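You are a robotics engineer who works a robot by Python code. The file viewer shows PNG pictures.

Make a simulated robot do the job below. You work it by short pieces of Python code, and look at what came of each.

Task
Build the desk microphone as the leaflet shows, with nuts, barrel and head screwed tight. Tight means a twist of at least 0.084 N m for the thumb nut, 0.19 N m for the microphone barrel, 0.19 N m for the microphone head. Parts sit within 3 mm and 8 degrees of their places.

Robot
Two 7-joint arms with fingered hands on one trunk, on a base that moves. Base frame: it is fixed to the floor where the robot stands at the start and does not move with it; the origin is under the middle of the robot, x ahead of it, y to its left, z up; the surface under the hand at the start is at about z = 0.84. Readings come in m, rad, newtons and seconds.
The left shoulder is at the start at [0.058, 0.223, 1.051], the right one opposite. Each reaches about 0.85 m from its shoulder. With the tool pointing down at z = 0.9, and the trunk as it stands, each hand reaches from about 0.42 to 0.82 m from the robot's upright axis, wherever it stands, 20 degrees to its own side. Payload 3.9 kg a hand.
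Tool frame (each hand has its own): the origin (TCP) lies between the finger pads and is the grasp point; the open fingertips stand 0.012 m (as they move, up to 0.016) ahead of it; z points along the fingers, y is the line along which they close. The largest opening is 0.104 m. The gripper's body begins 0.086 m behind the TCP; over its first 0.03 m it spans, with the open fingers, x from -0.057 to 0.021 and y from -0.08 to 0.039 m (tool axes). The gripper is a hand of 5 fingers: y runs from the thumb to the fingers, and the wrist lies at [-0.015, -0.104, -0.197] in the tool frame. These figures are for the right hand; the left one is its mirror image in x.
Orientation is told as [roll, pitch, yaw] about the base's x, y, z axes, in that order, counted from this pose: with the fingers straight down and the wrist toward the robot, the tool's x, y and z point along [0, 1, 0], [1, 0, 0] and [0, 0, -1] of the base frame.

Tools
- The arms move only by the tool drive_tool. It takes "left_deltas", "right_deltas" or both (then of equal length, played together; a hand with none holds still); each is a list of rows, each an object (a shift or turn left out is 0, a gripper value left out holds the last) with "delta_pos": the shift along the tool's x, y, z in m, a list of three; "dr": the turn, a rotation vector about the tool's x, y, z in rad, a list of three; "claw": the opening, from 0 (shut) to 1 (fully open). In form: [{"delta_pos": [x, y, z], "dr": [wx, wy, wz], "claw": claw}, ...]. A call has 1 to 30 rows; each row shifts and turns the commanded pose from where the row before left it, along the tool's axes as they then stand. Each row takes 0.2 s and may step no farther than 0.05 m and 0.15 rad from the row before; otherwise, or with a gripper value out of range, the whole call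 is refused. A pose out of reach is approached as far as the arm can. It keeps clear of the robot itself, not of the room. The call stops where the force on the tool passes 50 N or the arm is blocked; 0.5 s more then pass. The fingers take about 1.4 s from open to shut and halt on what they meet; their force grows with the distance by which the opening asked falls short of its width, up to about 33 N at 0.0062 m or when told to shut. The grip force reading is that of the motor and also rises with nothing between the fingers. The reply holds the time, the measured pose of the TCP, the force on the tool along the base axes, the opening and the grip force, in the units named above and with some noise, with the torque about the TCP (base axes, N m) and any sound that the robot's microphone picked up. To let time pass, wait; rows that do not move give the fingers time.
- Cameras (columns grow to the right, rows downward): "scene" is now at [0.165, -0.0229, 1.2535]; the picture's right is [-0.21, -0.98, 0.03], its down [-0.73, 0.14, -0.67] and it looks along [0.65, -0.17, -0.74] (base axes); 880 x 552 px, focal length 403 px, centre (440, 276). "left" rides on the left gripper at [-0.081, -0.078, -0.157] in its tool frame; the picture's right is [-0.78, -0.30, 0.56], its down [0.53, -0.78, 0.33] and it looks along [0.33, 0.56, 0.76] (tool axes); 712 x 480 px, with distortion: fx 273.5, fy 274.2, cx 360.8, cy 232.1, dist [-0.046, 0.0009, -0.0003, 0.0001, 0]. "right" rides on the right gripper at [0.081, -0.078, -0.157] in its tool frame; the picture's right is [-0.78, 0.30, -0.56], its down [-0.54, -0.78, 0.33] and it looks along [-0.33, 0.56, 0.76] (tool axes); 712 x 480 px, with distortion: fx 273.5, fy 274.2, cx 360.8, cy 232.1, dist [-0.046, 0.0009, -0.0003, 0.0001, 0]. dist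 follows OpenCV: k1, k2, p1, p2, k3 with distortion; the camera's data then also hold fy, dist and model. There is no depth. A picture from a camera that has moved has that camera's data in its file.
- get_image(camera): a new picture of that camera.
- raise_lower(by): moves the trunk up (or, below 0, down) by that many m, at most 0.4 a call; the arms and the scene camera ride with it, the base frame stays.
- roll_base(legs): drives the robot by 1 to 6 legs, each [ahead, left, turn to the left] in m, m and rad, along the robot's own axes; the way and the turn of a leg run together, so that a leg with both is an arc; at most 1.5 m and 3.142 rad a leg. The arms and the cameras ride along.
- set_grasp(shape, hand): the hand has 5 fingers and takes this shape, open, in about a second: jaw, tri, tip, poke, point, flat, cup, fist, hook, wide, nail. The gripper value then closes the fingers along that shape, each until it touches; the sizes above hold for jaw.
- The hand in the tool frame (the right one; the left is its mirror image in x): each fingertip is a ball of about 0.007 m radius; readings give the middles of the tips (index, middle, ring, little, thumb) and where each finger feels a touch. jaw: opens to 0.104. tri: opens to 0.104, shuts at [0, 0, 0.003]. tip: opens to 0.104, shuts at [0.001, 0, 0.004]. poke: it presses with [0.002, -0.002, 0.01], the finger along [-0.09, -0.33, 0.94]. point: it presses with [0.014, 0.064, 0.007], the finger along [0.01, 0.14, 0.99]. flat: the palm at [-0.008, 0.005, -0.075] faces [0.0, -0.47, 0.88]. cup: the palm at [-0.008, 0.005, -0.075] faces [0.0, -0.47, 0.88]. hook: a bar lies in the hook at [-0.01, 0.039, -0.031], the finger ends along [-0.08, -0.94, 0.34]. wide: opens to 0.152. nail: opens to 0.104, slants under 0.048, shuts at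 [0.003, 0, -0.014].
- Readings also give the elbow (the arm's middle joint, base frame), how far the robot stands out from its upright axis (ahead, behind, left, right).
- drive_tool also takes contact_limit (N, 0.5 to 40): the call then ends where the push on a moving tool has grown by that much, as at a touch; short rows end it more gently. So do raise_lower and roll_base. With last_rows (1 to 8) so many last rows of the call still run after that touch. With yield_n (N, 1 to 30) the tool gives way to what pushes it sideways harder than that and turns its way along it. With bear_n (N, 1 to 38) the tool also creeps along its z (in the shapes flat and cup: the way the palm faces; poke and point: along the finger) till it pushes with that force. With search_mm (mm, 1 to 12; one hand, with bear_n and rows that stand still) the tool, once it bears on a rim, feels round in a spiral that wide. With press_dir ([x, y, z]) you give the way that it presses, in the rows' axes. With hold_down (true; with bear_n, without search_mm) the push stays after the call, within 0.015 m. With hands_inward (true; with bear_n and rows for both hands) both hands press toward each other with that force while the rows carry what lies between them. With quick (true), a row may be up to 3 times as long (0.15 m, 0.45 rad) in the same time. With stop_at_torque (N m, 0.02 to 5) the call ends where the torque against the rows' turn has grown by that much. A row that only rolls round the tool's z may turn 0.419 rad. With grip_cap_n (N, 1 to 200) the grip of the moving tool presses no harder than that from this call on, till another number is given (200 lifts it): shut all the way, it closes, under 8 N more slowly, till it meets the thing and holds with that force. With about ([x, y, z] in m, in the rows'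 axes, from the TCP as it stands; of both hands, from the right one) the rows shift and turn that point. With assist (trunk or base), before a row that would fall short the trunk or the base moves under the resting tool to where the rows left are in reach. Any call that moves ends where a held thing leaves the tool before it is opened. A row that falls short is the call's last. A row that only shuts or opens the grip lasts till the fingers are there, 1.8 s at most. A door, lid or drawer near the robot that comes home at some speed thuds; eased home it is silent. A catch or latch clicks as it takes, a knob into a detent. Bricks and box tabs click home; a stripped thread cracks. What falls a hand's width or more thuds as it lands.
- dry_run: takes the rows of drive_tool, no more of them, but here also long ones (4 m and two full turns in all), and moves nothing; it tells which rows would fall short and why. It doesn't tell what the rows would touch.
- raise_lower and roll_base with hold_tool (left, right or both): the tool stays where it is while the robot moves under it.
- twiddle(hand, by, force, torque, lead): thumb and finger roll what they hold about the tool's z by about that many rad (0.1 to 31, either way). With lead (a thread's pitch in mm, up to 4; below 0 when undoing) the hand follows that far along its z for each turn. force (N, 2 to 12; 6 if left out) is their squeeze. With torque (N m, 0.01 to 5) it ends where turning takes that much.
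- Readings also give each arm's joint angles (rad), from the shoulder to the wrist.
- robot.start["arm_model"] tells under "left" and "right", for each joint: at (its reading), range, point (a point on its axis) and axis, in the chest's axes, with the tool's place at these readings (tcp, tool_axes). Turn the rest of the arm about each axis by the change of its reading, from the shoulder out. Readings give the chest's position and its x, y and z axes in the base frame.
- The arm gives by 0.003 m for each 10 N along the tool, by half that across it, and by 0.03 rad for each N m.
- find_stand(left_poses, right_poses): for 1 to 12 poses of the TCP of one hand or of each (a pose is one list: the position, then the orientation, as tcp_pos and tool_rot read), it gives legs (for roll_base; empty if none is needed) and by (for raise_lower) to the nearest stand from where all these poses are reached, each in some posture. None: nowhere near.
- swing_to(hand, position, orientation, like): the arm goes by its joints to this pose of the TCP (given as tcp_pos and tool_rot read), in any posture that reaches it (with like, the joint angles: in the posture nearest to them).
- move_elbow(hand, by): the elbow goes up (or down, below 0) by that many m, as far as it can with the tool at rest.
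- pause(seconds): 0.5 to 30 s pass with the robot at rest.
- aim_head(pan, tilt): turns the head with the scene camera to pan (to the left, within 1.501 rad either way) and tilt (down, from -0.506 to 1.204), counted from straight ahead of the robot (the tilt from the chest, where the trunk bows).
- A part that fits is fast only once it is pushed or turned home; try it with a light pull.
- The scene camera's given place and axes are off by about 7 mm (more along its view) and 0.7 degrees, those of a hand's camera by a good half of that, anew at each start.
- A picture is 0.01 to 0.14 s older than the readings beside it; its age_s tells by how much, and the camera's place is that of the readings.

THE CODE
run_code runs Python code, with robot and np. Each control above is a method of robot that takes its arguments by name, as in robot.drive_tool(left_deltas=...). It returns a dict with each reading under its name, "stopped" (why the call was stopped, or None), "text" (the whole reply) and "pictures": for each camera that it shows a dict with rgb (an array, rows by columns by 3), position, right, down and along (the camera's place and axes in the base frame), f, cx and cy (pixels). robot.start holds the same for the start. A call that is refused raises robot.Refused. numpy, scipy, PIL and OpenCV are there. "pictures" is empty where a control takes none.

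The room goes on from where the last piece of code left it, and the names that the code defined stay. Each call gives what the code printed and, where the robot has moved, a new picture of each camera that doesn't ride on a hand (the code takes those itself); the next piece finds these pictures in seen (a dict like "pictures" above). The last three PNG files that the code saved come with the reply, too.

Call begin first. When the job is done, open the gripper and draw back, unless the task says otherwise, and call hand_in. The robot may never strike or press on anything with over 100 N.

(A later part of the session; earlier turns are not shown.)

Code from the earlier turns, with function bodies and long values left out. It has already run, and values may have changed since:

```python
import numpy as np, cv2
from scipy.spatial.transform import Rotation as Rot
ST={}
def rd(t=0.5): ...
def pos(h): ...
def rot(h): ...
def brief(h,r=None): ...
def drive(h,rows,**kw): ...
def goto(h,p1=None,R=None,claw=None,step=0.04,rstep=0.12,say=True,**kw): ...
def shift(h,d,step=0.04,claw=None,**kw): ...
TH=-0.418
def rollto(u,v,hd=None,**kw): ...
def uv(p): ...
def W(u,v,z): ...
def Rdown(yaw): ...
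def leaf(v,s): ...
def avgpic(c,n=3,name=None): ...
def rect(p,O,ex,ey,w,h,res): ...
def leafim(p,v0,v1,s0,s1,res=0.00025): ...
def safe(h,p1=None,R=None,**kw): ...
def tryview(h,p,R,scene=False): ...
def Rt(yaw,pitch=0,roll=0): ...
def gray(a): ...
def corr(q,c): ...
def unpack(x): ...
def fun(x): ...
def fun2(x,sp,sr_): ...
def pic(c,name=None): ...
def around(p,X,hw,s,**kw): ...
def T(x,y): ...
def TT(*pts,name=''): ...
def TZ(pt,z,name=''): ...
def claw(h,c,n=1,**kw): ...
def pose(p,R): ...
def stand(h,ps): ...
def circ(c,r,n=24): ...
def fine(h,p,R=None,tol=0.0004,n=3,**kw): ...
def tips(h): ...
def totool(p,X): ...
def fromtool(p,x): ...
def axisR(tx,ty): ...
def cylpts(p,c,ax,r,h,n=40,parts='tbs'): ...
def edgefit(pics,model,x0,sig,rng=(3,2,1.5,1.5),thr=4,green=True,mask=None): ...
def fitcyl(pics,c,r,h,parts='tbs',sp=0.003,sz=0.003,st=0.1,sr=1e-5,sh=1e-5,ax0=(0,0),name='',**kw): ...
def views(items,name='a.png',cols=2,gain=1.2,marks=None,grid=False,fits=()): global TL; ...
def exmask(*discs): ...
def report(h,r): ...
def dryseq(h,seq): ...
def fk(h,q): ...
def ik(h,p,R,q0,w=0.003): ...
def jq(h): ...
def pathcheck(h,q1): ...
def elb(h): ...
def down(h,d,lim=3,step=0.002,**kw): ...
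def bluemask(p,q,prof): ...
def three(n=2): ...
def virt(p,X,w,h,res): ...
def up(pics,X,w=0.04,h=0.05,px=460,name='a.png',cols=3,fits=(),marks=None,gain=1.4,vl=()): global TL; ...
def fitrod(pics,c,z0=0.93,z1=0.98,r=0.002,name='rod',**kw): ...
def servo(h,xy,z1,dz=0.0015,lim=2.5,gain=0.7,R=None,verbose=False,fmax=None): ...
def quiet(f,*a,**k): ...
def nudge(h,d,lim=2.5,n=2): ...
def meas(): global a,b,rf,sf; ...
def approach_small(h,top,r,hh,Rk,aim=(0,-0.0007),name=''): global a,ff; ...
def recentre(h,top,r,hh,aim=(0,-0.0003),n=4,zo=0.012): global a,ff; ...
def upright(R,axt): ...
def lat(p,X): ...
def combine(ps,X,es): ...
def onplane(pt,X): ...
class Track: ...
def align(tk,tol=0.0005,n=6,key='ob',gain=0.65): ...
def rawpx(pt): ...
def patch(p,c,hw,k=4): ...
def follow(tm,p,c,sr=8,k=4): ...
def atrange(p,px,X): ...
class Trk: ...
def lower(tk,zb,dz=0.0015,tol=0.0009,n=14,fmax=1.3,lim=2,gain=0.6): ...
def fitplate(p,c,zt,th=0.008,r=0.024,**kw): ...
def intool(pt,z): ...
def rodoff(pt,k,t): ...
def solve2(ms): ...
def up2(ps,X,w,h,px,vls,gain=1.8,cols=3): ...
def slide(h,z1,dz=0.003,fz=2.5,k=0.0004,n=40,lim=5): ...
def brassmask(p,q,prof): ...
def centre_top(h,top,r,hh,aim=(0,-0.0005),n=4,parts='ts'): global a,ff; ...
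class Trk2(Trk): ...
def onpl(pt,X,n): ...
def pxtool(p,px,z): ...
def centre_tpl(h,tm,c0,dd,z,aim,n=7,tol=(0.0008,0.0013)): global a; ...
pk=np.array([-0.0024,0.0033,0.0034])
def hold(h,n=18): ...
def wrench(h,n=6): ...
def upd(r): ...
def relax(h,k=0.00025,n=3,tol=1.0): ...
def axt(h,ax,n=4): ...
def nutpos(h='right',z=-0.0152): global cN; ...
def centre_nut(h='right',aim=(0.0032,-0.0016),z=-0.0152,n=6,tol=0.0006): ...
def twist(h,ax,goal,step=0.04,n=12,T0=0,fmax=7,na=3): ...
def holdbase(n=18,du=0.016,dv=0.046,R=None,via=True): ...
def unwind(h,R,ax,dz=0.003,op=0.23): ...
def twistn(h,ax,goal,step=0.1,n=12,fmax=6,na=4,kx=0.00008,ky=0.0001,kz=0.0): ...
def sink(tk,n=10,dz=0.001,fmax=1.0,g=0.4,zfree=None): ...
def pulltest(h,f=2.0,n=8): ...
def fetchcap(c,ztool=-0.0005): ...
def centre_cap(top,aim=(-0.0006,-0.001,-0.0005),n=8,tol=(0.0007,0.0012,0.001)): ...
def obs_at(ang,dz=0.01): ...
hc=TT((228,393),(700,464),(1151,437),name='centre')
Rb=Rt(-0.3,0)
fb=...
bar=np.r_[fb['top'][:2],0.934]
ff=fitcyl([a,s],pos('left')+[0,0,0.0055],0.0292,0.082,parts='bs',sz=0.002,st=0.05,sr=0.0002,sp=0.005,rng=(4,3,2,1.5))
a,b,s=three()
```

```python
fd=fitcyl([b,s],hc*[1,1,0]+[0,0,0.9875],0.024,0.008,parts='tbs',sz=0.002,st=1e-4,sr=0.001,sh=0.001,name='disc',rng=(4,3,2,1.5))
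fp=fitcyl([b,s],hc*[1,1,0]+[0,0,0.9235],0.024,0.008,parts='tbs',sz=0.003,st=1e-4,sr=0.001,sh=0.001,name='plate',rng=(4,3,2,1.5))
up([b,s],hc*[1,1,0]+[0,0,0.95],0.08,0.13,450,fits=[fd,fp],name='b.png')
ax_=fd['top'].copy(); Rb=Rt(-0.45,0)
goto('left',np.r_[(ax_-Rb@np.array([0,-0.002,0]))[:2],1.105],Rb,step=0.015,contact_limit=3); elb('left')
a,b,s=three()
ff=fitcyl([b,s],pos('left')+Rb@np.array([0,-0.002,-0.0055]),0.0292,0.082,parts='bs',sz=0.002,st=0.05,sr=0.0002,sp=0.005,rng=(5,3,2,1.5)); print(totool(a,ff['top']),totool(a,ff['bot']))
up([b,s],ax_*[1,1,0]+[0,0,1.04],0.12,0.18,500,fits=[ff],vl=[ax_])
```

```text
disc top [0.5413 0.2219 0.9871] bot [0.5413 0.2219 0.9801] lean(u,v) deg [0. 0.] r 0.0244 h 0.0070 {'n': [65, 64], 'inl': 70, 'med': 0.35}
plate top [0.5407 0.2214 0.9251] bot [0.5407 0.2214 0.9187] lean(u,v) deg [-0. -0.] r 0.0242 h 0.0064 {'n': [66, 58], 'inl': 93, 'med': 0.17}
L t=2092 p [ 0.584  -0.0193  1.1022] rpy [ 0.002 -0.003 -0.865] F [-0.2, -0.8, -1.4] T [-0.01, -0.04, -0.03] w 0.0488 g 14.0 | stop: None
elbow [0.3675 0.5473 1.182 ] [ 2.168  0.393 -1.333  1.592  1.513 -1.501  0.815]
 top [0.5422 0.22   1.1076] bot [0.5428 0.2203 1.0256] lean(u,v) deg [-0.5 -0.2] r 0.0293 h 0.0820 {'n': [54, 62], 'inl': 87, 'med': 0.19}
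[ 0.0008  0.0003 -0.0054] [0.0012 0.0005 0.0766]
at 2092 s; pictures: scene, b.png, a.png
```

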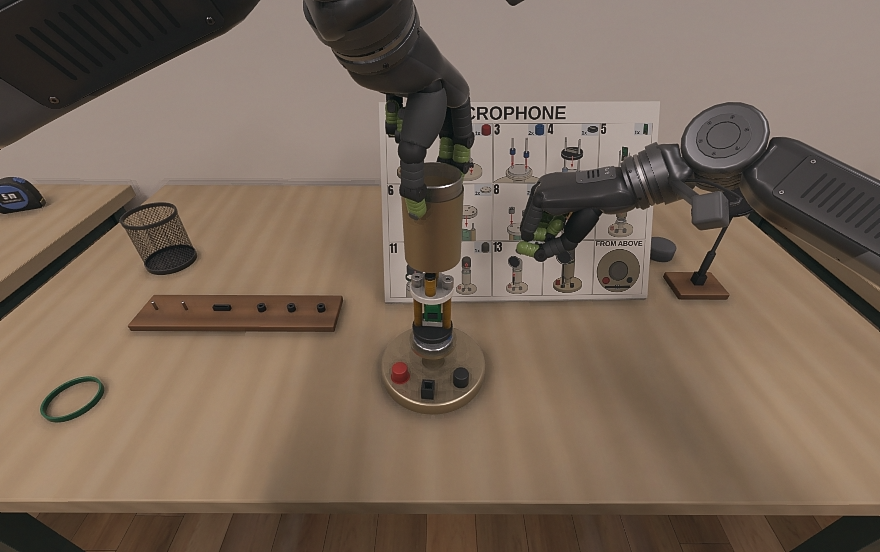

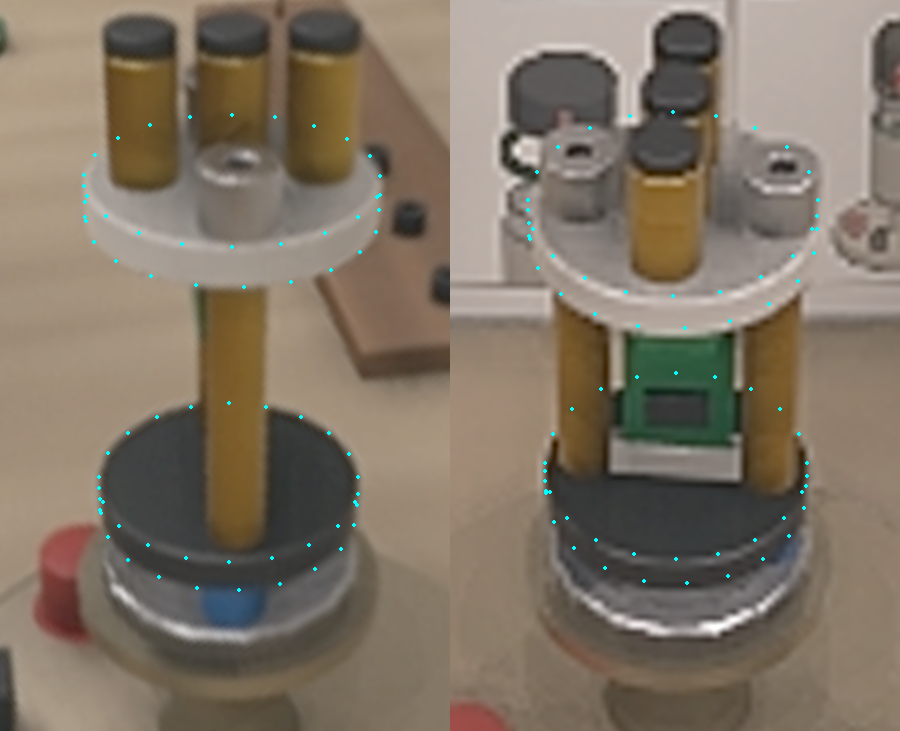

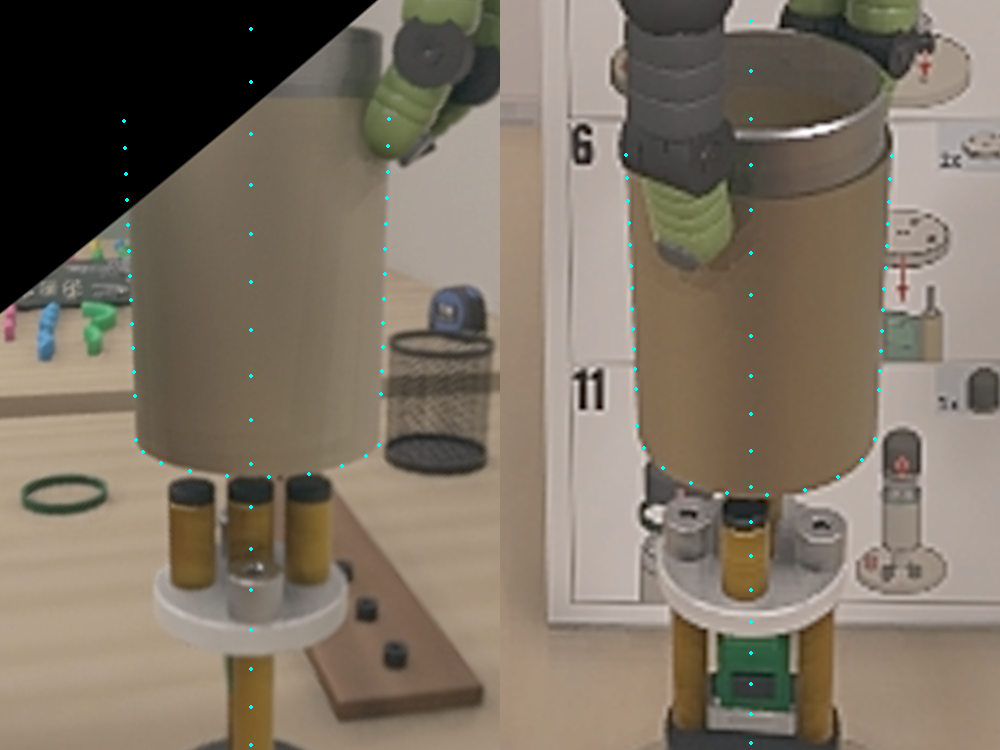

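```python
BT=np.array([0.001,0.0004,-0.0054])
def barmeas(ref='plate'):
    global ff,fp,b,s
    b=avgpic('right',1); s=avgpic('scene',1)
    ff=quiet(fitcyl,[b,s],pos('left')+rot('left')@BT,0.0293,0.082,parts='bs',sz=0.002,st=0.02,sr=0.0001,sp=0.003,rng=(4,3,2,1.5))
    o=ff['bot']-ax_
    if ref=='plate':
        fp=quiet(fitcyl,[b,s],W(0.5407,0.2214,0.9251),0.0242,0.0064,parts='tbs',sz=0.001,st=1e-4,sr=0.0001,sp=0.002,rng=(3,2,1.5)); o=ff['bot']-fp['top']-W(0.0004,0.0003,0)
    o=o*[1,1,0]
    print('off',(uv(o)[:2]*1000).round(1),'zb %.4f'%ff['bot'][2],'lean',np.degrees(uv(ff['ax'])[:2]).round(1),'tcp',(uv(pos('left'))*1000).round(1),'F',uv(np.array(ST['left_mean force'])).round(1))
    return o
rd(); o=barmeas()
for i in range(12):
    dz=0.005 if np.linalg.norm(o)<0.0025 else 0
    dz=min(dz,max(0,ff['bot'][2]-1.002))
    st=nudge('left',-0.6*o+[0,0,-dz],lim=2); o=barmeas()
    if st or (ff['bot'][2]<1.004 and np.linalg.norm(o)<0.0008): break
up([b,s],ax_*[1,1,0]+[0,0,0.99],0.09,0.16,450,fits=[ff,fp],vl=[ax_])
```

```text
off [ 1.7 -2.6] zb 1.0256 lean [-0.2  0.8] tcp [ 541.6  219.5 1102.2] F [ 0.   0.1 -1.3]
off [ 1.9 -0.7] zb 1.0272 lean [-0.1  0.9] tcp [ 541.7  221.5 1104.2] F [ 0.  -0.5 -1.5]
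off [-0.2 -0.5] zb 1.0225 lean [0.1 0.7] tcp [ 540.1  219.3 1099.7] F [-0.  -0.2 -1.6]
off [0.4 1.2] zb 1.0171 lean [-0.   0.1] tcp [ 538.5  222.4 1095.1] F [ 0.1 -0.3 -2. ]
off [ 0.9 -0.1] zb 1.0125 lean [-0.1 -0.1] tcp [ 541.6  220.  1090. ] F [-0.2  0.  -2. ]
off [ 0.2 -0. ] zb 1.0078 lean [-0.1  0. ] tcp [ 540.2  220.7 1085.5] F [ 0.2 -0.2 -1.4]
off [-1.   0.1] zb 1.0029 lean [0.1 0. ] tcp [ 539.   221.5 1078.8] F [ 0.1 -0.4 -1.9]
off [-0.9 -0. ] zb 1.0021 lean [ 0.4 -0.2] tcp [ 537.8  220.2 1079.1] F [ 0.2 -0.1 -1.7]
off [-0.1 -0.3] zb 1.0022 lean [0.6 0.2] tcp [ 540.   219.9 1078.9] F [-0.4 -0.2 -1.4]
at 2103 s; pictures: scene, a.png
```

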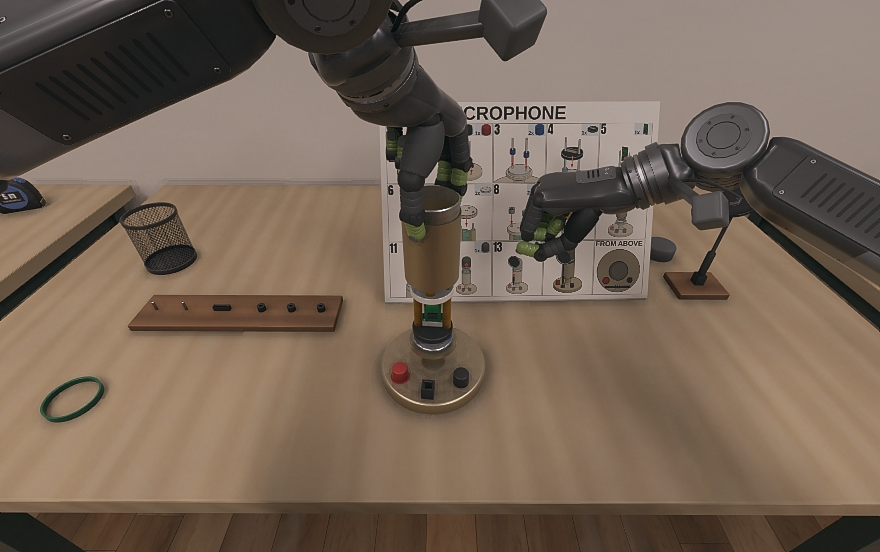

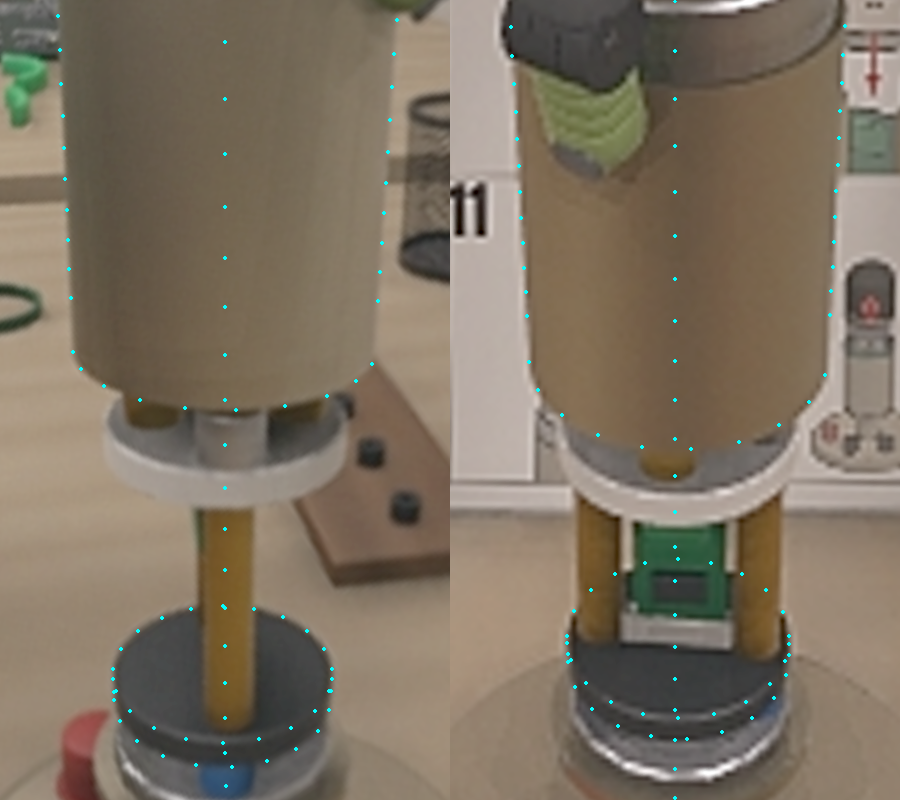

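```python
def bardown(z1,dzs=0.003,n=30,ref='plate',tol=0.0013):
    o=barmeas(ref)
    for i in range(n):
        dz=dzs if np.linalg.norm(o)<tol else 0.0
        F=np.array(ST['left_mean force'])*[1,1,0]
        d=-0.5*o+[0,0,-dz]+(0.0003*F if np.linalg.norm(F)>0.8 else 0)
        st=nudge('left',d,lim=2); o=barmeas(ref)
        if st or ff['bot'][2]<z1 or ST['left_mean force'][2]>0: print(st); break
bardown(0.975,0.003)
up([b,s],ax_*[1,1,0]+[0,0,0.97],0.09,0.16,450,fits=[ff,fp],vl=[ax_])
```

```text
off [-0.1 -0.3] zb 1.0022 lean [0.6 0.2] tcp [ 540.   219.9 1078.9] F [-0.4 -0.2 -1.4]
off [ 0.2 -0.2] zb 0.9982 lean [0.7 0.1] tcp [ 540.7  220.1 1074.9] F [ 0.   0.1 -1.5]
off [1.  1.3] zb 0.9955 lean [ 0.2 -0.1] tcp [ 542.6  221.3 1072.5] F [ 0.1  0.1 -1.4]
off [ 1.2 -0.2] zb 0.9960 lean [0.2 0.2] tcp [ 541.  220. 1072.] F [-0.1 -0.  -1.4]
off [ 0.5 -0.8] zb 0.9909 lean [0.1 0.3] tcp [ 541.3  220.4 1070. ] F [ 0.  -0.1 -1.7]
off [-0.  -0.4] zb 0.9884 lean [0.2 0.7] tcp [ 539.8  220.3 1065.7] F [-0.1  0.3 -1.6]
off [ 0.4 -0.3] zb 0.9862 lean [0.2 0.6] tcp [ 540.7  221.  1063.1] F [-0.1  0.5 -1.5]
off [0.1 0.4] zb 0.9834 lean [0.7 1. ] tcp [ 540.8  222.7 1060.7] F [ 0.   0.  -1.4]
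off [-0.2 -0.1] zb 0.9798 lean [0.2 0.8] tcp [ 539.6  222.1 1056.8] F [ 0.1  0.1 -1.8]
off [-0.4  0.5] zb 0.9781 lean [0.2 0.8] tcp [ 540.6  221.  1054.6] F [ 0.2 -0.1 -1.8]
off [-0.4  0.1] zb 0.9752 lean [0.1 0.7] tcp [ 539.6  220.5 1053.2] F [ 0.4  0.4 -1.8]
off [-0.4 -0.9] zb 0.9719 lean [0.  0.6] tcp [ 539.9  219.1 1048.4] F [ 0.2 -0.  -1.3]
None
at 2117 s; pictures: scene, a.png
```

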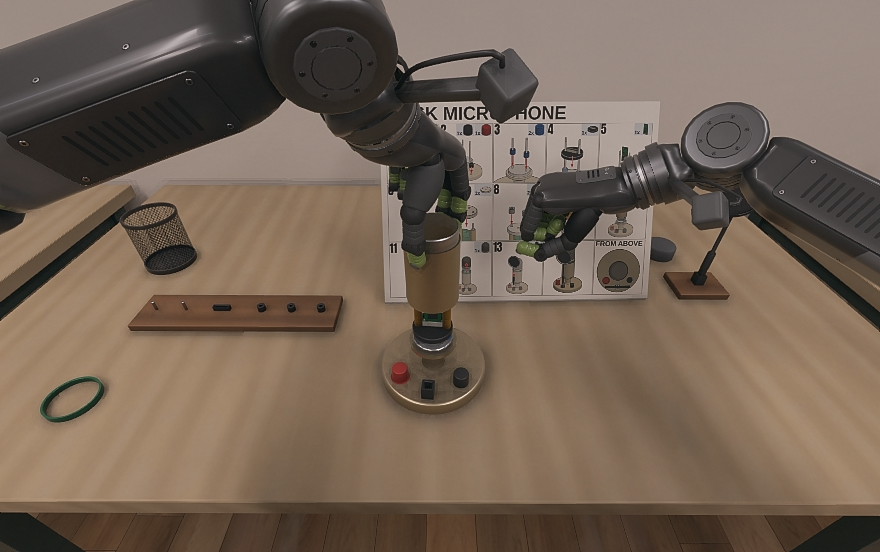

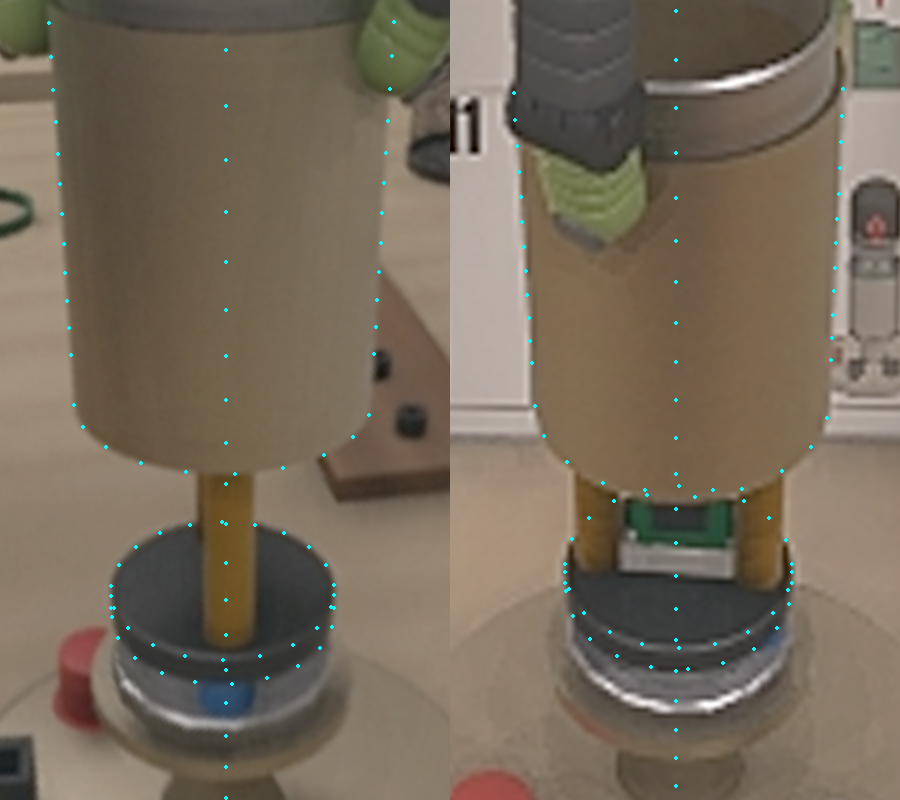

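```python
bardown(0.943,0.004)
ax_=fp['top']+W(0.0003,0.0002,0)
bardown(0.90,0.003,ref=None)
up([b,s],ax_*[1,1,0]+[0,0,0.95],0.09,0.16,450,fits=[ff],vl=[ax_])
```

```text
off [-0.4 -0.9] zb 0.9719 lean [0.  0.6] tcp [ 539.9  219.1 1048.4] F [ 0.2 -0.  -1.3]
off [-0.4  0.3] zb 0.9687 lean [0.  0.6] tcp [ 540.1  220.7 1046.1] F [ 0.1 -0.1 -1.7]
off [0.8 0.5] zb 0.9651 lean [0.1 0.6] tcp [ 541.6  220.6 1041.9] F [-0.2 -0.1 -1.4]
off [0.1 0.8] zb 0.9608 lean [-0.   0.3] tcp [ 539.3  220.5 1037.4] F [-0.2 -0.3 -1.9]
off [0.6 0.9] zb 0.9563 lean [-0.2 -0.2] tcp [ 540.3  220.4 1033.3] F [-0.  -0.1 -1.6]
off [-0.1  0.4] zb 0.9522 lean [-0.2 -0.3] tcp [ 540.   220.2 1029.3] F [ 0.1  0.3 -1.6]
off [-0.3  0.6] zb 0.9482 lean [-0.3 -0.8] tcp [ 539.4  219.4 1026.2] F [ 0.1 -0.3 -1.8]
off [-0.1  1.2] zb 0.9442 lean [-0.  -1.1] tcp [ 540.1  218.7 1021.8] F [ 0.1 -0.2 -1.4]
off [0.2 0.7] zb 0.9395 lean [-0.1 -1.1] tcp [ 540.1  218.1 1016.4] F [ 0.2 -0.2 -1.6]
None
off [0.3 0.8] zb 0.9394 lean [-0.1 -1.1] tcp [ 540.1  218.1 1016.4] F [ 0.2 -0.2 -1.6]
off [-0.2  0.6] zb 0.9366 lean [-0.3 -1.4] tcp [ 538.7  218.4 1013.7] F [ 0.1 -0.5 -1.7]
off [0.8 1.2] zb 0.9341 lean [-0.8 -2.4] tcp [ 539.6  217.6 1011.4] F [ 0.2  0.3 -1.2]
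off [0.7 1.2] zb 0.9342 lean [-0.8 -2.4] tcp [ 539.6  217.6 1011.4] F [-0.1  0.5 -1.2]
off [0.5 1.5] zb 0.9343 lean [-0.9 -2.7] tcp [ 539.3  217.4 1011.3] F [ 0.5  1.7 -2.5]
off [1.4 2.1] zb 0.9340 lean [-1.3 -3.5] tcp [ 539.8  217.1 1010.9] F [ 0.4  2.1 -2.2]
off [1.3 2.1] zb 0.9339 lean [-1.3 -3.4] tcp [ 539.8  217.1 1010.9] F [ 0.6  2.  -2.2]
off [1.5 2.9] zb 0.9334 lean [-1.8 -4.2] tcp [ 539.5  215.4 1010.6] F [ 0.9  1.8 -1.5]
off [1.6 3.5] zb 0.9334 lean [-2.1 -4.8] tcp [ 539.1  215.1 1009.6] F [ 1.7  3.  -2.2]
off [1.7 3.5] zb 0.9328 lean [-2.3 -4.7] tcp [ 538.7  215.1 1009.6] F [ 3.4  3.6 -2.3]
off [1.7 3.4] zb 0.9328 lean [-2.1 -4.6] tcp [ 539.   214.9 1009.6] F [ 2.8  4.5 -2.2]
off [1.7 3.4] zb 0.9327 lean [-2.1 -4.6] tcp [ 539.2  214.8 1009.7] F [ 2.5  5.2 -1.7]
off [1.7 3.4] zb 0.9327 lean [-2.  -4.6] tcp [ 539.4  214.7 1009.7] F [ 2.   5.2 -2. ]
off [1.7 3.4] zb 0.9328 lean [-2.  -4.6] tcp [ 539.3  214.7 1009.7] F [ 1.9  5.5 -2.2]
off [1.8 3.3] zb 0.9328 lean [-2.  -4.6] tcp [ 537.5  214.3 1011.4] F [ 1.9  6.5 -1.8]
off [1.8 3.4] zb 0.9330 lean [-2.  -4.7] tcp [ 537.5  215.  1011.6] F [ 2.5  3.6 -2. ]
stopped in row 2 (left hand): the force on the tool changed by as much as was asked; the commanded pose now lies on the row's line, as far along as the tool got
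at 2148 s; pictures: scene, a.png
```

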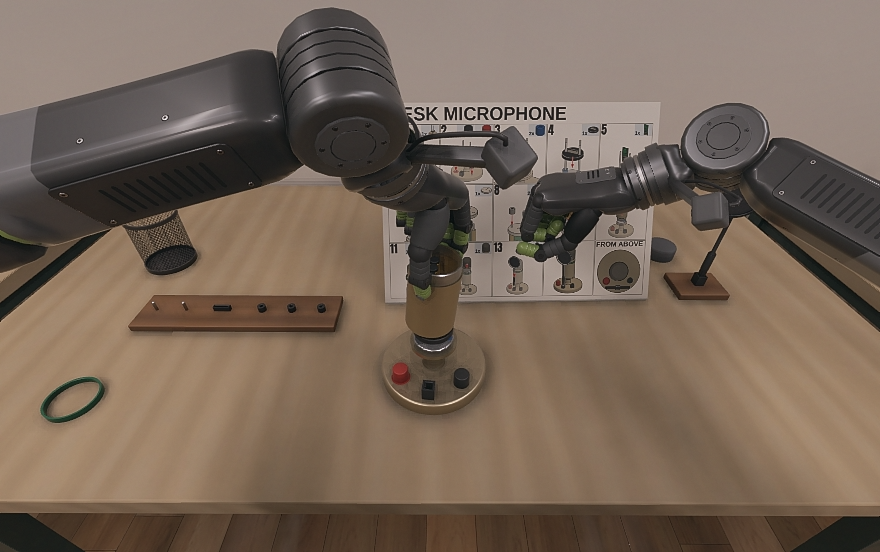

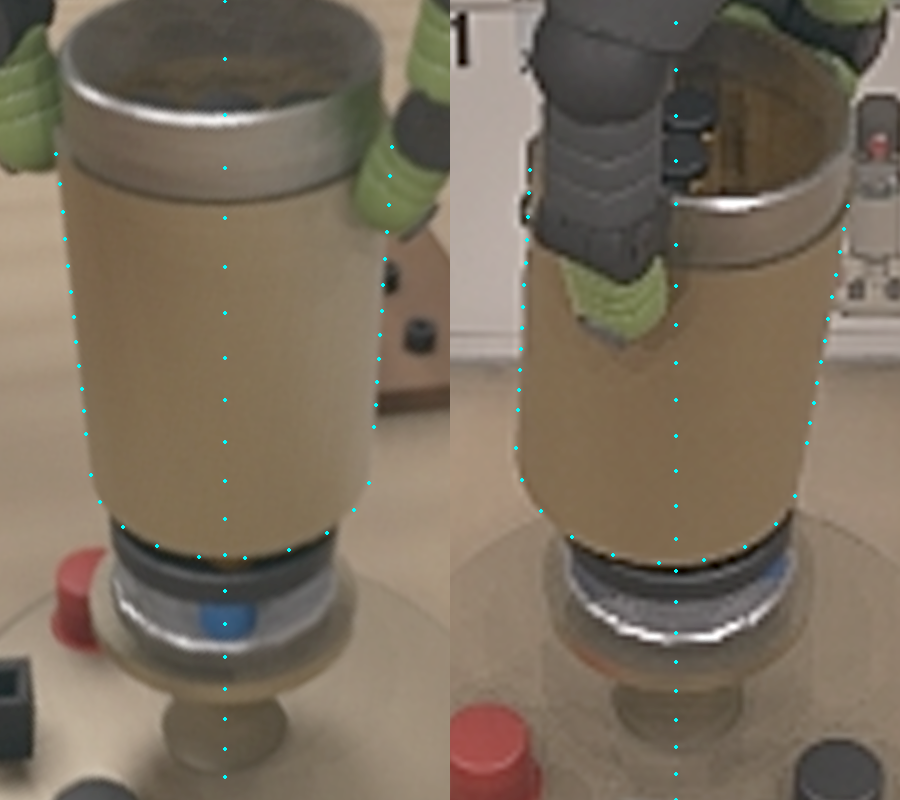

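```python
for i in range(8):
    o=(ff['top']-ax_)*[1,1,0]
    st=nudge('left',-np.clip(0.45*o,-0.002,0.002),lim=8); barmeas(None); print('   top off',(uv(ff['top']-ax_)[:2]*1000).round(1))
    if np.linalg.norm(uv(ff['ax'])[:2])<0.015: break
up([b,s],ax_*[1,1,0]+[0,0,0.95],0.09,0.16,450,fits=[ff],vl=[ax_])
```

```text
off [1.5 3.4] zb 0.9332 lean [-2. -5.] tcp [ 538.6  215.4 1011.6] F [ 2.2  2.4 -2.2]
   top off [-1.4 -3.7]
off [1.3 3.2] zb 0.9328 lean [-1.9 -4.6] tcp [ 538.9  216.1 1011.2] F [ 0.7  0.8 -0.8]
   top off [-1.4 -3.4]
off [0.9 0.3] zb 0.9317 lean [-0.3 -1.3] tcp [ 540.1  217.9 1010.4] F [ 0.5  0.5 -1.6]
   top off [ 0.4 -1.5]
off [0.7 0.5] zb 0.9339 lean [-0.  -0.6] tcp [ 539.9  219.1 1009.9] F [ 0.1  0.1 -1.6]
   top off [ 0.7 -0.4]
at 2153 s; pictures: scene, a.png
```

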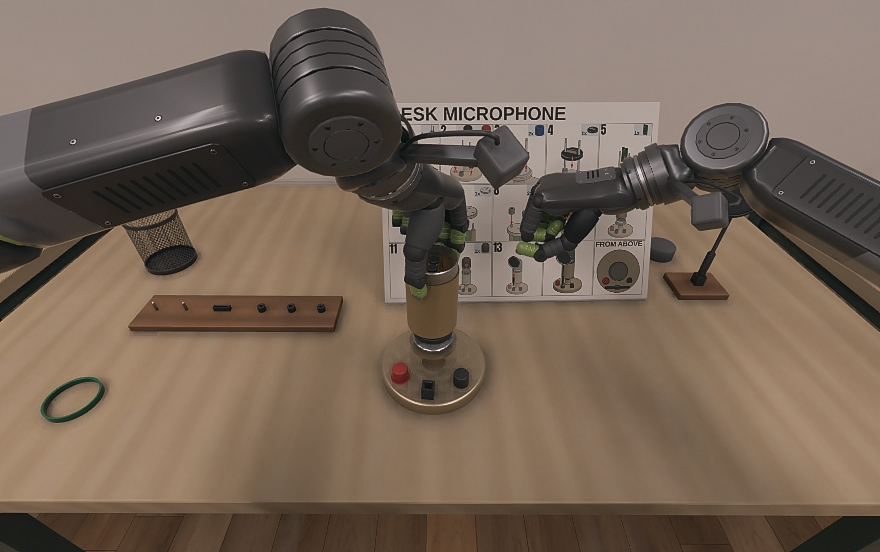

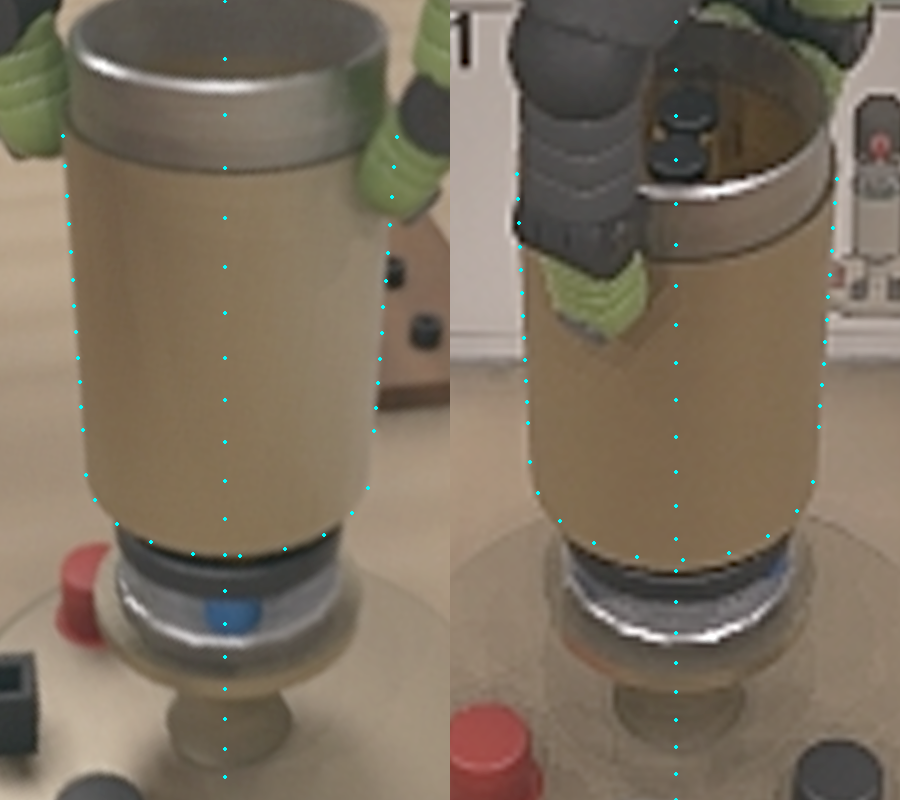

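```python
for i in range(22):
    F=np.array(ST['left_mean force'])*[1,1,0]; ln=ff['ax']*[1,1,0]
    d=np.clip(-0.02*ln,-0.0007,0.0007)+(np.clip(0.0003*F,-0.0007,0.0007) if np.linalg.norm(F)>0.7 else 0)+[0,0,-0.002]
    st=nudge('left',d,lim=2); barmeas(None)
    if st or ST['left_mean force'][2]>0 or np.linalg.norm(F)>2.5 or ff['bot'][2]<0.897: print(st); break
up([b,s],ax_*[1,1,0]+[0,0,0.95],0.09,0.16,450,fits=[ff],vl=[ax_])
```

```text
off [0.9 0.7] zb 0.9323 lean [ 0.  -0.6] tcp [ 539.5  219.7 1009.2] F [ 0.2 -0.1 -1.4]
off [ 0.1 -0.1] zb 0.9300 lean [0.5 0.6] tcp [ 540.3  221.4 1006.8] F [ 0.1 -0.7 -1.5]
off [-0.1 -0.2] zb 0.9280 lean [0.7 0.8] tcp [ 538.5  220.9 1005.6] F [ 0.7 -0.6 -1.2]
off [-0.2 -0.5] zb 0.9256 lean [0.6 0.4] tcp [ 538.6  219.7 1001.5] F [-0.2  0.2 -1.7]
off [ 0.4 -0.8] zb 0.9243 lean [ 0.2 -0. ] tcp [ 539.4  219.  1001. ] F [ 0.3 -0.1 -1.5]
off [-0.  -0.2] zb 0.9216 lean [ 0.2 -0.2] tcp [540.3 219.2 998. ] F [-0.1  0.3 -1.3]
off [0.6 0.7] zb 0.9111 lean [-0.3 -0.9] tcp [538.3 219.  995.1] F [ 2.   1.1 -1. ]
off [-0.   0.4] zb 0.9110 lean [ 0.2 -0.3] tcp [538.3 219.4 994.7] F [ 0.8 -0.5 -1.8]
stopped in row 3 (left hand): the force on the tool changed by as much as was asked; the commanded pose now lies on the row's line, as far along as the tool got
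at 2164 s; pictures: scene, a.png
```

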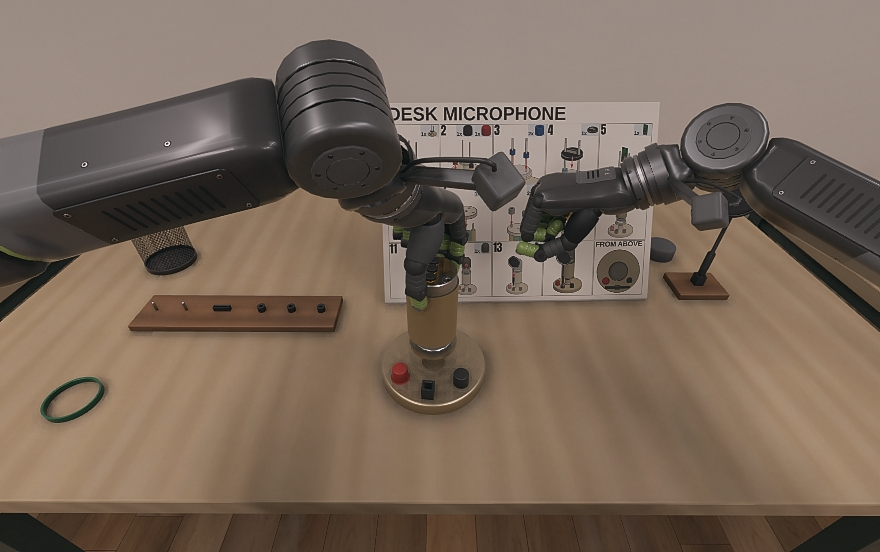

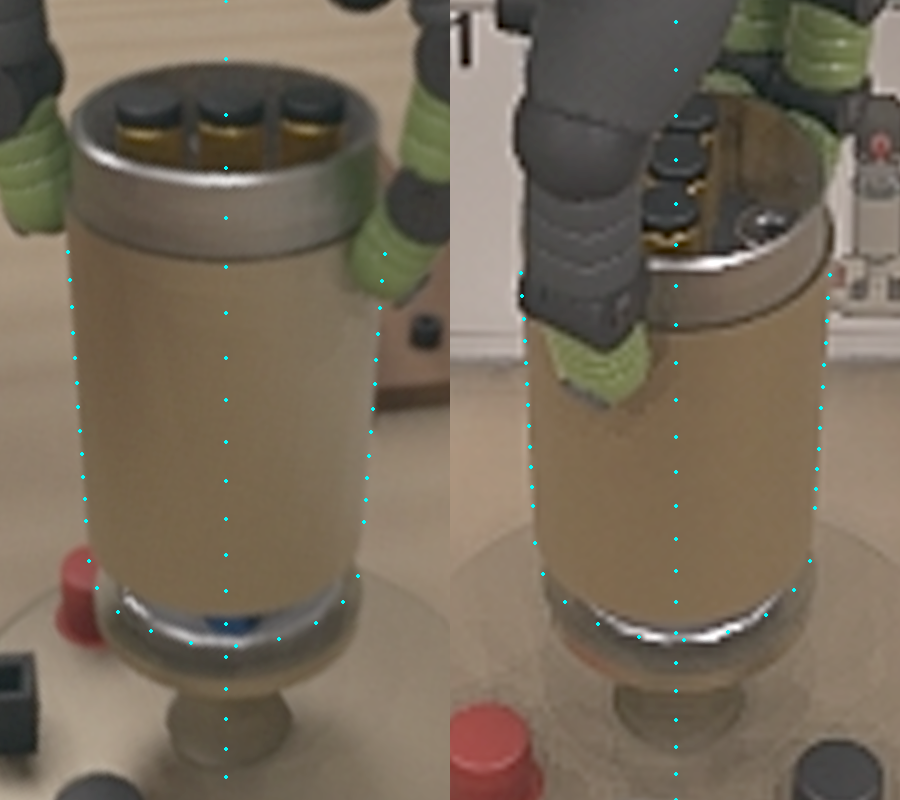

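```python
def sinkF(h,n=16,dz=0.0015,fz=0.5,lim=3,k=0.0003):
    for i in range(n):
        F=np.array(ST[h+'_mean force'])*[1,1,0]
        d=(np.clip(k*F,-0.0007,0.0007) if np.linalg.norm(F)>0.6 else np.zeros(3))+[0,0,-dz if np.linalg.norm(F)<2 else 0]
        st=nudge(h,d,lim=lim); print((uv(pos(h))*1000).round(1),uv(np.array(ST[h+'_mean force'])).round(1),st and st[:20])
        if ST[h+'_mean force'][2]>fz: break
sinkF('left')
a,b,s=three(); up([b,s],ax_*[1,1,0]+[0,0,0.95],0.09,0.16,450,vl=[ax_])
```

```text
[539.5 218.9 994.4] [ 0.2  0.2 -1.3] None
[540.  219.1 993. ] [-0.1 -0.  -1.8] None
[539.7 220.  991.6] [-0.6 -0.1 -1.7] None
[540.  218.8 989.7] [ 1.  -0.3 -1.5] None
[538.4 220.  986.9] [ 0.5 -0.1 -1.8] None
[540.  219.  985.6] [-0.   0.  -1.9] None
[539.5 219.4 985.7] [ 0.2 -0.  -1.6] None
[538.5 219.7 983. ] [ 0.3 -0.4 -1.2] None
[538.8 218.7 981.7] [ 1.8 -1.3 -2.6] stopped in row 3 (le
[539.  218.6 981.7] [ 0.3 -0.5 -2.5] None
[539.  218.4 981.4] [-0.2  0.5  0.8] stopped in row 3 (le
at 2179 s; pictures: scene, a.png
```

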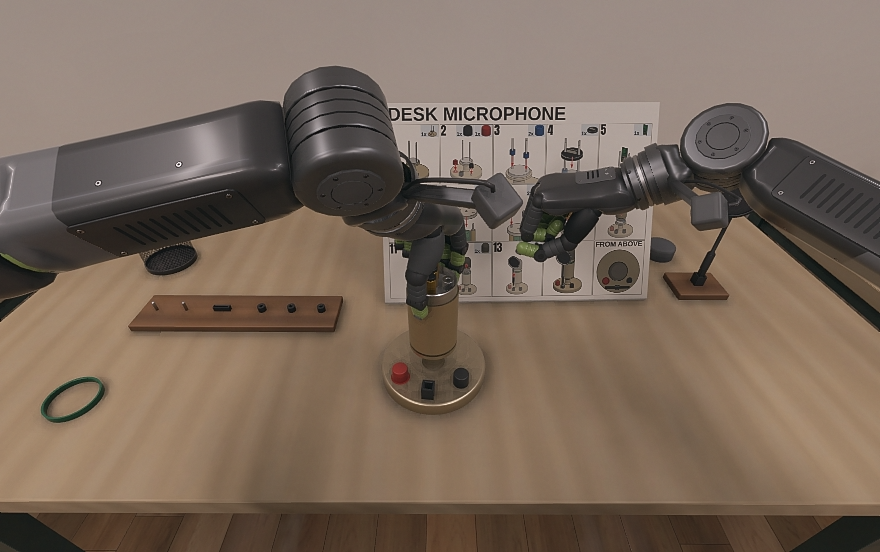

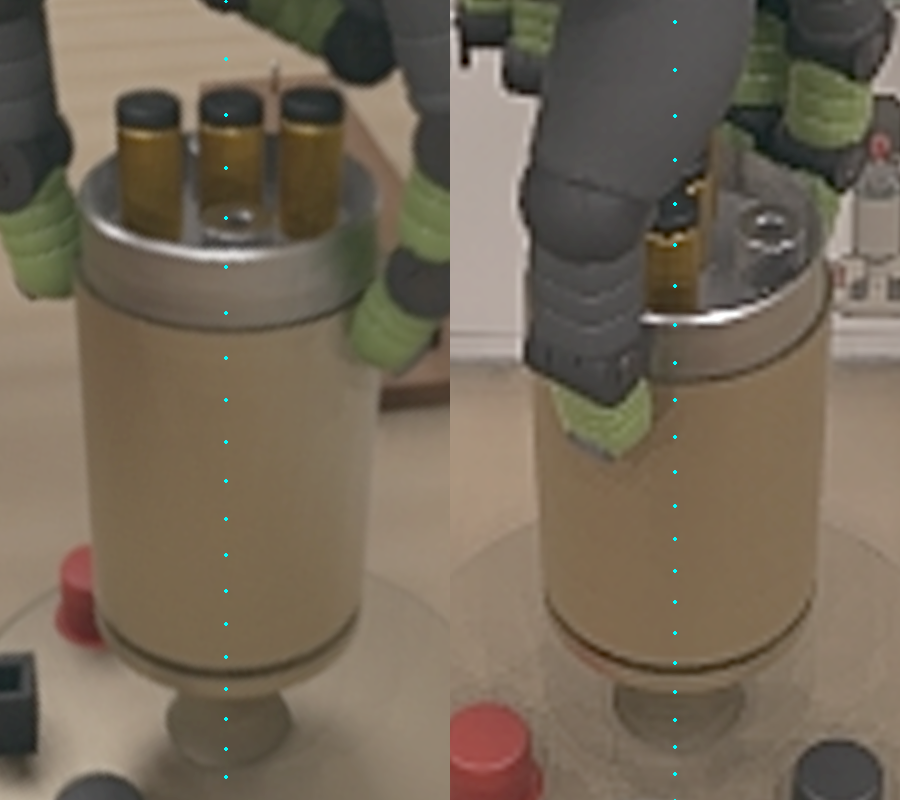

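```python
ctr=np.r_[ax_[:2],0.99]
goto('right',pos('right')+W(-0.02,-0.03,0),say=False)
upd(robot.set_grasp(shape='poke',hand='right'))
RHr=Rt(1.4,-0.55); pkr=pk*[-1,1,1]
def holdbaseR(n=20,du=0.003,dv=-0.048,via=True):
    HP=ctr*[1,1,0]+W(du,dv,0.8595+0.007)-RHr@pkr
    if via: safe('right',HP+W(0.003,-0.05,0.05),RHr,say=False)
    r=goto('right',HP+[0,0,0.012],RHr,step=0.015,contact_limit=4,say=False)
    if not r['stopped']: hold('right',n)
holdbaseR(20); elb('right'); print(ST['left_mean force'],pos('left'))
a,b,s=three(); up([b,s],ax_*[1,1,0]+[0,0,0.94],0.2,0.22,600,vl=[ax_])
```

```text
down: [0.5474 0.1694 0.8673] F [0.3 0.9 2.6] w 0.0003 stop: stopped in row 9 (right hand): the force on the tool changed []
touch [0.5474 0.1694 0.8673]
None ['right_still pressing with: 20']
at [0.5482 0.1689 0.8664] rpy [-0.006 -0.571  0.988] F [-4.3 -3.1 19.9] w 0.0003 g 0.1
elbow [ 0.3078 -0.2319  0.9763] [ 1.391  0.813 -1.323  1.667  2.304 -0.684 -1.075]
[2.72, 0.27, 0.17] [ 0.5807 -0.0187  0.9805]
at 2192 s; pictures: scene, a.png
```

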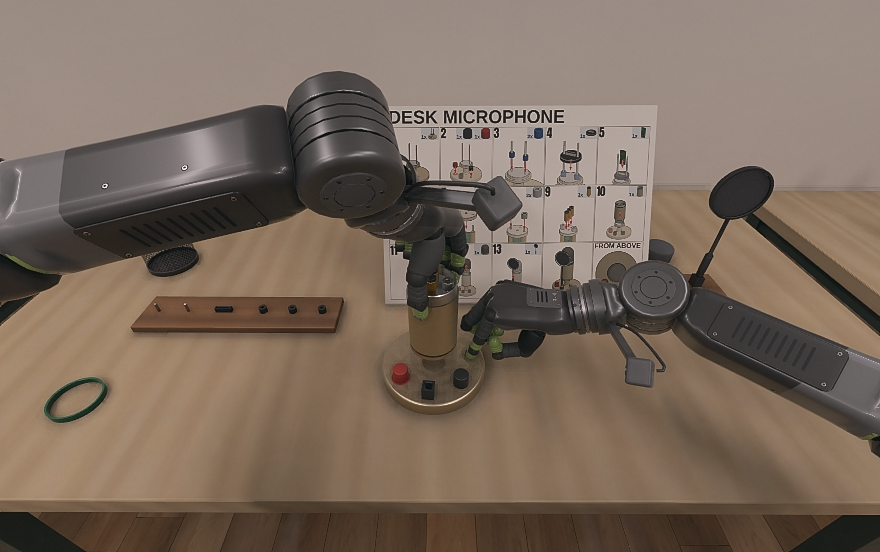

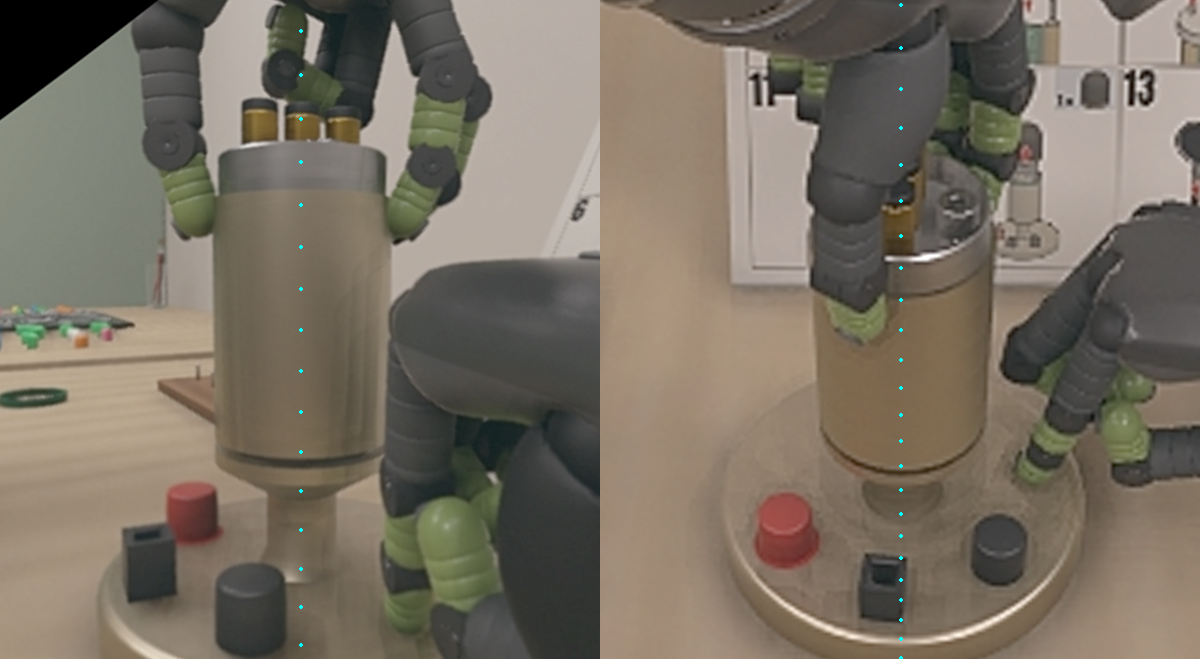

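```python
def stroke(h,ax,ang,step=0.15,goal=0.12,fz=1.5,na=1,say=True,fmax=8):
    n=int(np.ceil(ang/step-1e-6)); tq=0
    for i in range(n):
        F=np.array(ST[h+'_mean force'])-[0,0,fz]; f=rot(h).T@F
        d=np.clip(np.array([0.00022,0.00022,0.0003])*f*(abs(f)>0.6),-0.001,0.001)
        r=drive(h,[{'dr':[0,0,ang/n/2],'delta_pos':[float(x) for x in d/2]}]*2+[{},{},{}],about=[float(x) for x in ax])
        F=np.array(ST[h+'_mean force']); tq=(np.array(ST[h+'_ft_torque'])-np.cross(rot(h)@np.array(ax),F))[2]
        hd=[l for l in r['text'].split('\n') if 'heard' in l]
        if na>1 or tq>goal*0.7: tq,F=axt(h,ax,max(na,3))
        if say: print('yaw %.2f tq %.3f'%(ST[h+'_tool_rot'][2]-TH,tq),(rot(h).T@F).round(1),'w',ST[h+'_grip_width'],'z',pos(h)[2],r['stopped'] or '',hd or '')
        if tq>goal or r['stopped'] or np.linalg.norm(F[:2])>fmax: return tq,True
    return tq,False
rd(); AXB=[0.0005,-0.001,0.003]
stroke('left',AXB,0.3,step=0.1)
b=avgpic('right',2); up([b],ax_*[1,1,0]+[0,0,0.905],0.08,0.04,800)
```

```text
yaw -0.54 tq -0.008 [1.2 2.1 0.4] w 0.0492 z 0.9813  
yaw -0.64 tq 0.039 [-0.5 -0.8  1.1] w 0.0492 z 0.9813  
yaw -0.74 tq 0.016 [-2.6 -2.2 -2.1] w 0.0493 z 0.981
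at 2196 s; pictures: scene, a.png
```

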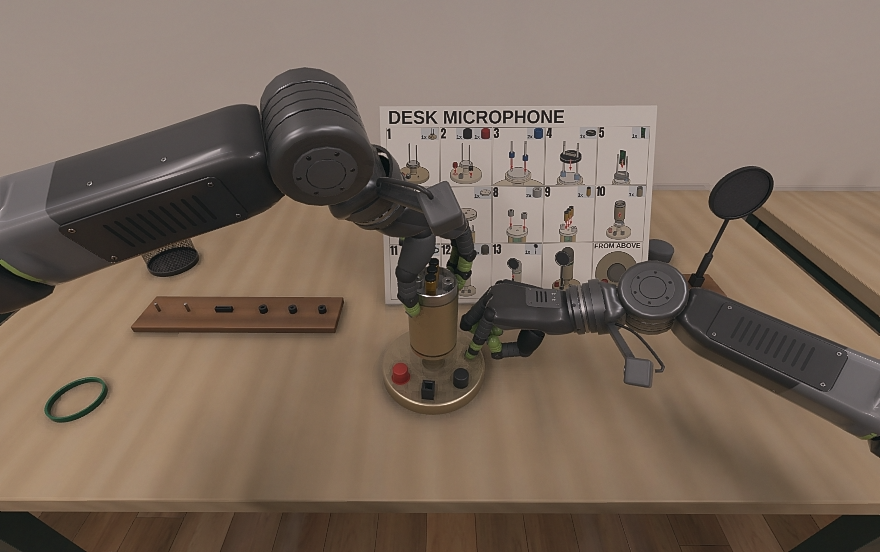

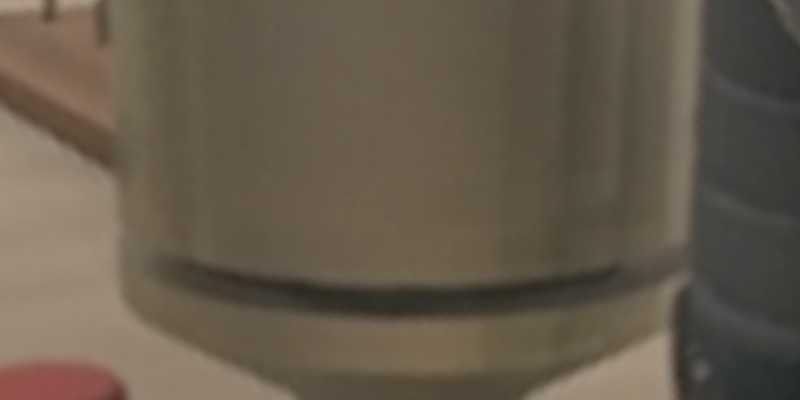

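```python
def regrip(h,A,ax,yaw,z,op=0.70,cl=0.3,cap=12):
    claw(h,op)
    R=Rt(yaw,0); rv=Rot.from_matrix(rot(h).T@R).as_rotvec(); n=int(np.ceil(np.linalg.norm(rv)/0.12))
    if z>pos(h)[2]+0.001: shift(h,[0,0,z-pos(h)[2]],step=0.003)
    r=drive(h,[{'dr':[float(x) for x in rv/n]}]*n,about=[float(x) for x in ax],contact_limit=4)
    if r['stopped']: print('unwind stopped',r['stopped']); return False
    P=np.r_[(A-R@np.array(ax))[:2],z]
    goto(h,P,R,step=0.003,contact_limit=3,say=False)
    for i in range(2):
        if np.linalg.norm(pos(h)-P)>0.0012: nudge(h,0.7*(P-pos(h)),lim=3)
    claw(h,cl,grip_cap_n=cap); rd(0.6)
    print('grip',(uv(pos(h))*1000).round(1),(rot(h).T@ST[h+'_mean force']).round(1),'g',ST[h+'_finger_force'],[t for t in (ST[h+'_touch'] or []) if t])
    return True
A=pos('left')+rot('left')@np.array(AXB); print(uv(A))
if regrip('left',A,AXB,0.45,0.984):
    stroke('left',AXB,1.3,step=0.15)
b=avgpic('right',2); up([b],ax_*[1,1,0]+[0,0,0.905],0.08,0.04,800); elb('left')
```

```text
[0.5392 0.2195 0.978 ]
grip [540.6 221.8 984.4] [-0.3  0.3 -0.1] g 12.6 [[-0.0067, 0.0273, 0.0038], [0.0078, 0.0277, 0.0045], [0.0007, -0.0304, 0.0033]]
yaw 0.31 tq 0.060 [ 0.4 -0.1 -0.3] w 0.0501 z 0.9845  
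yaw 0.16 tq 0.079 [-0.6  0.1 -1. ] w 0.05 z 0.9842  
yaw 0.02 tq 0.038 [-1.8  0.1 -1.1] w 0.0499 z 0.9842  
yaw -0.12 tq 0.010 [-0.3 -0.3 -2. ] w 0.0502 z 0.9833  
yaw -0.27 tq 0.010 [-0.   0.3  0.1] w 0.0497 z 0.9835  
yaw -0.41 tq 0.050 [ 0.1 -0.2 -0.8] w 0.0497 z 0.9832  
yaw -0.56 tq -0.009 [ 0.4  1.6 -1.8] w 0.0497 z 0.9832  
yaw -0.70 tq 0.070 [ 0.8 -1.6 -0.4] w 0.0497 z 0.9833  
yaw -0.85 tq 0.029 [-0.3 -0.6 -1. ] w 0.0497 z 0.9832  
elbow [0.3728 0.5883 1.1152] [ 1.929  0.529 -1.431  1.752  1.517 -1.171  0.445]
at 2218 s; pictures: scene, a.png
```

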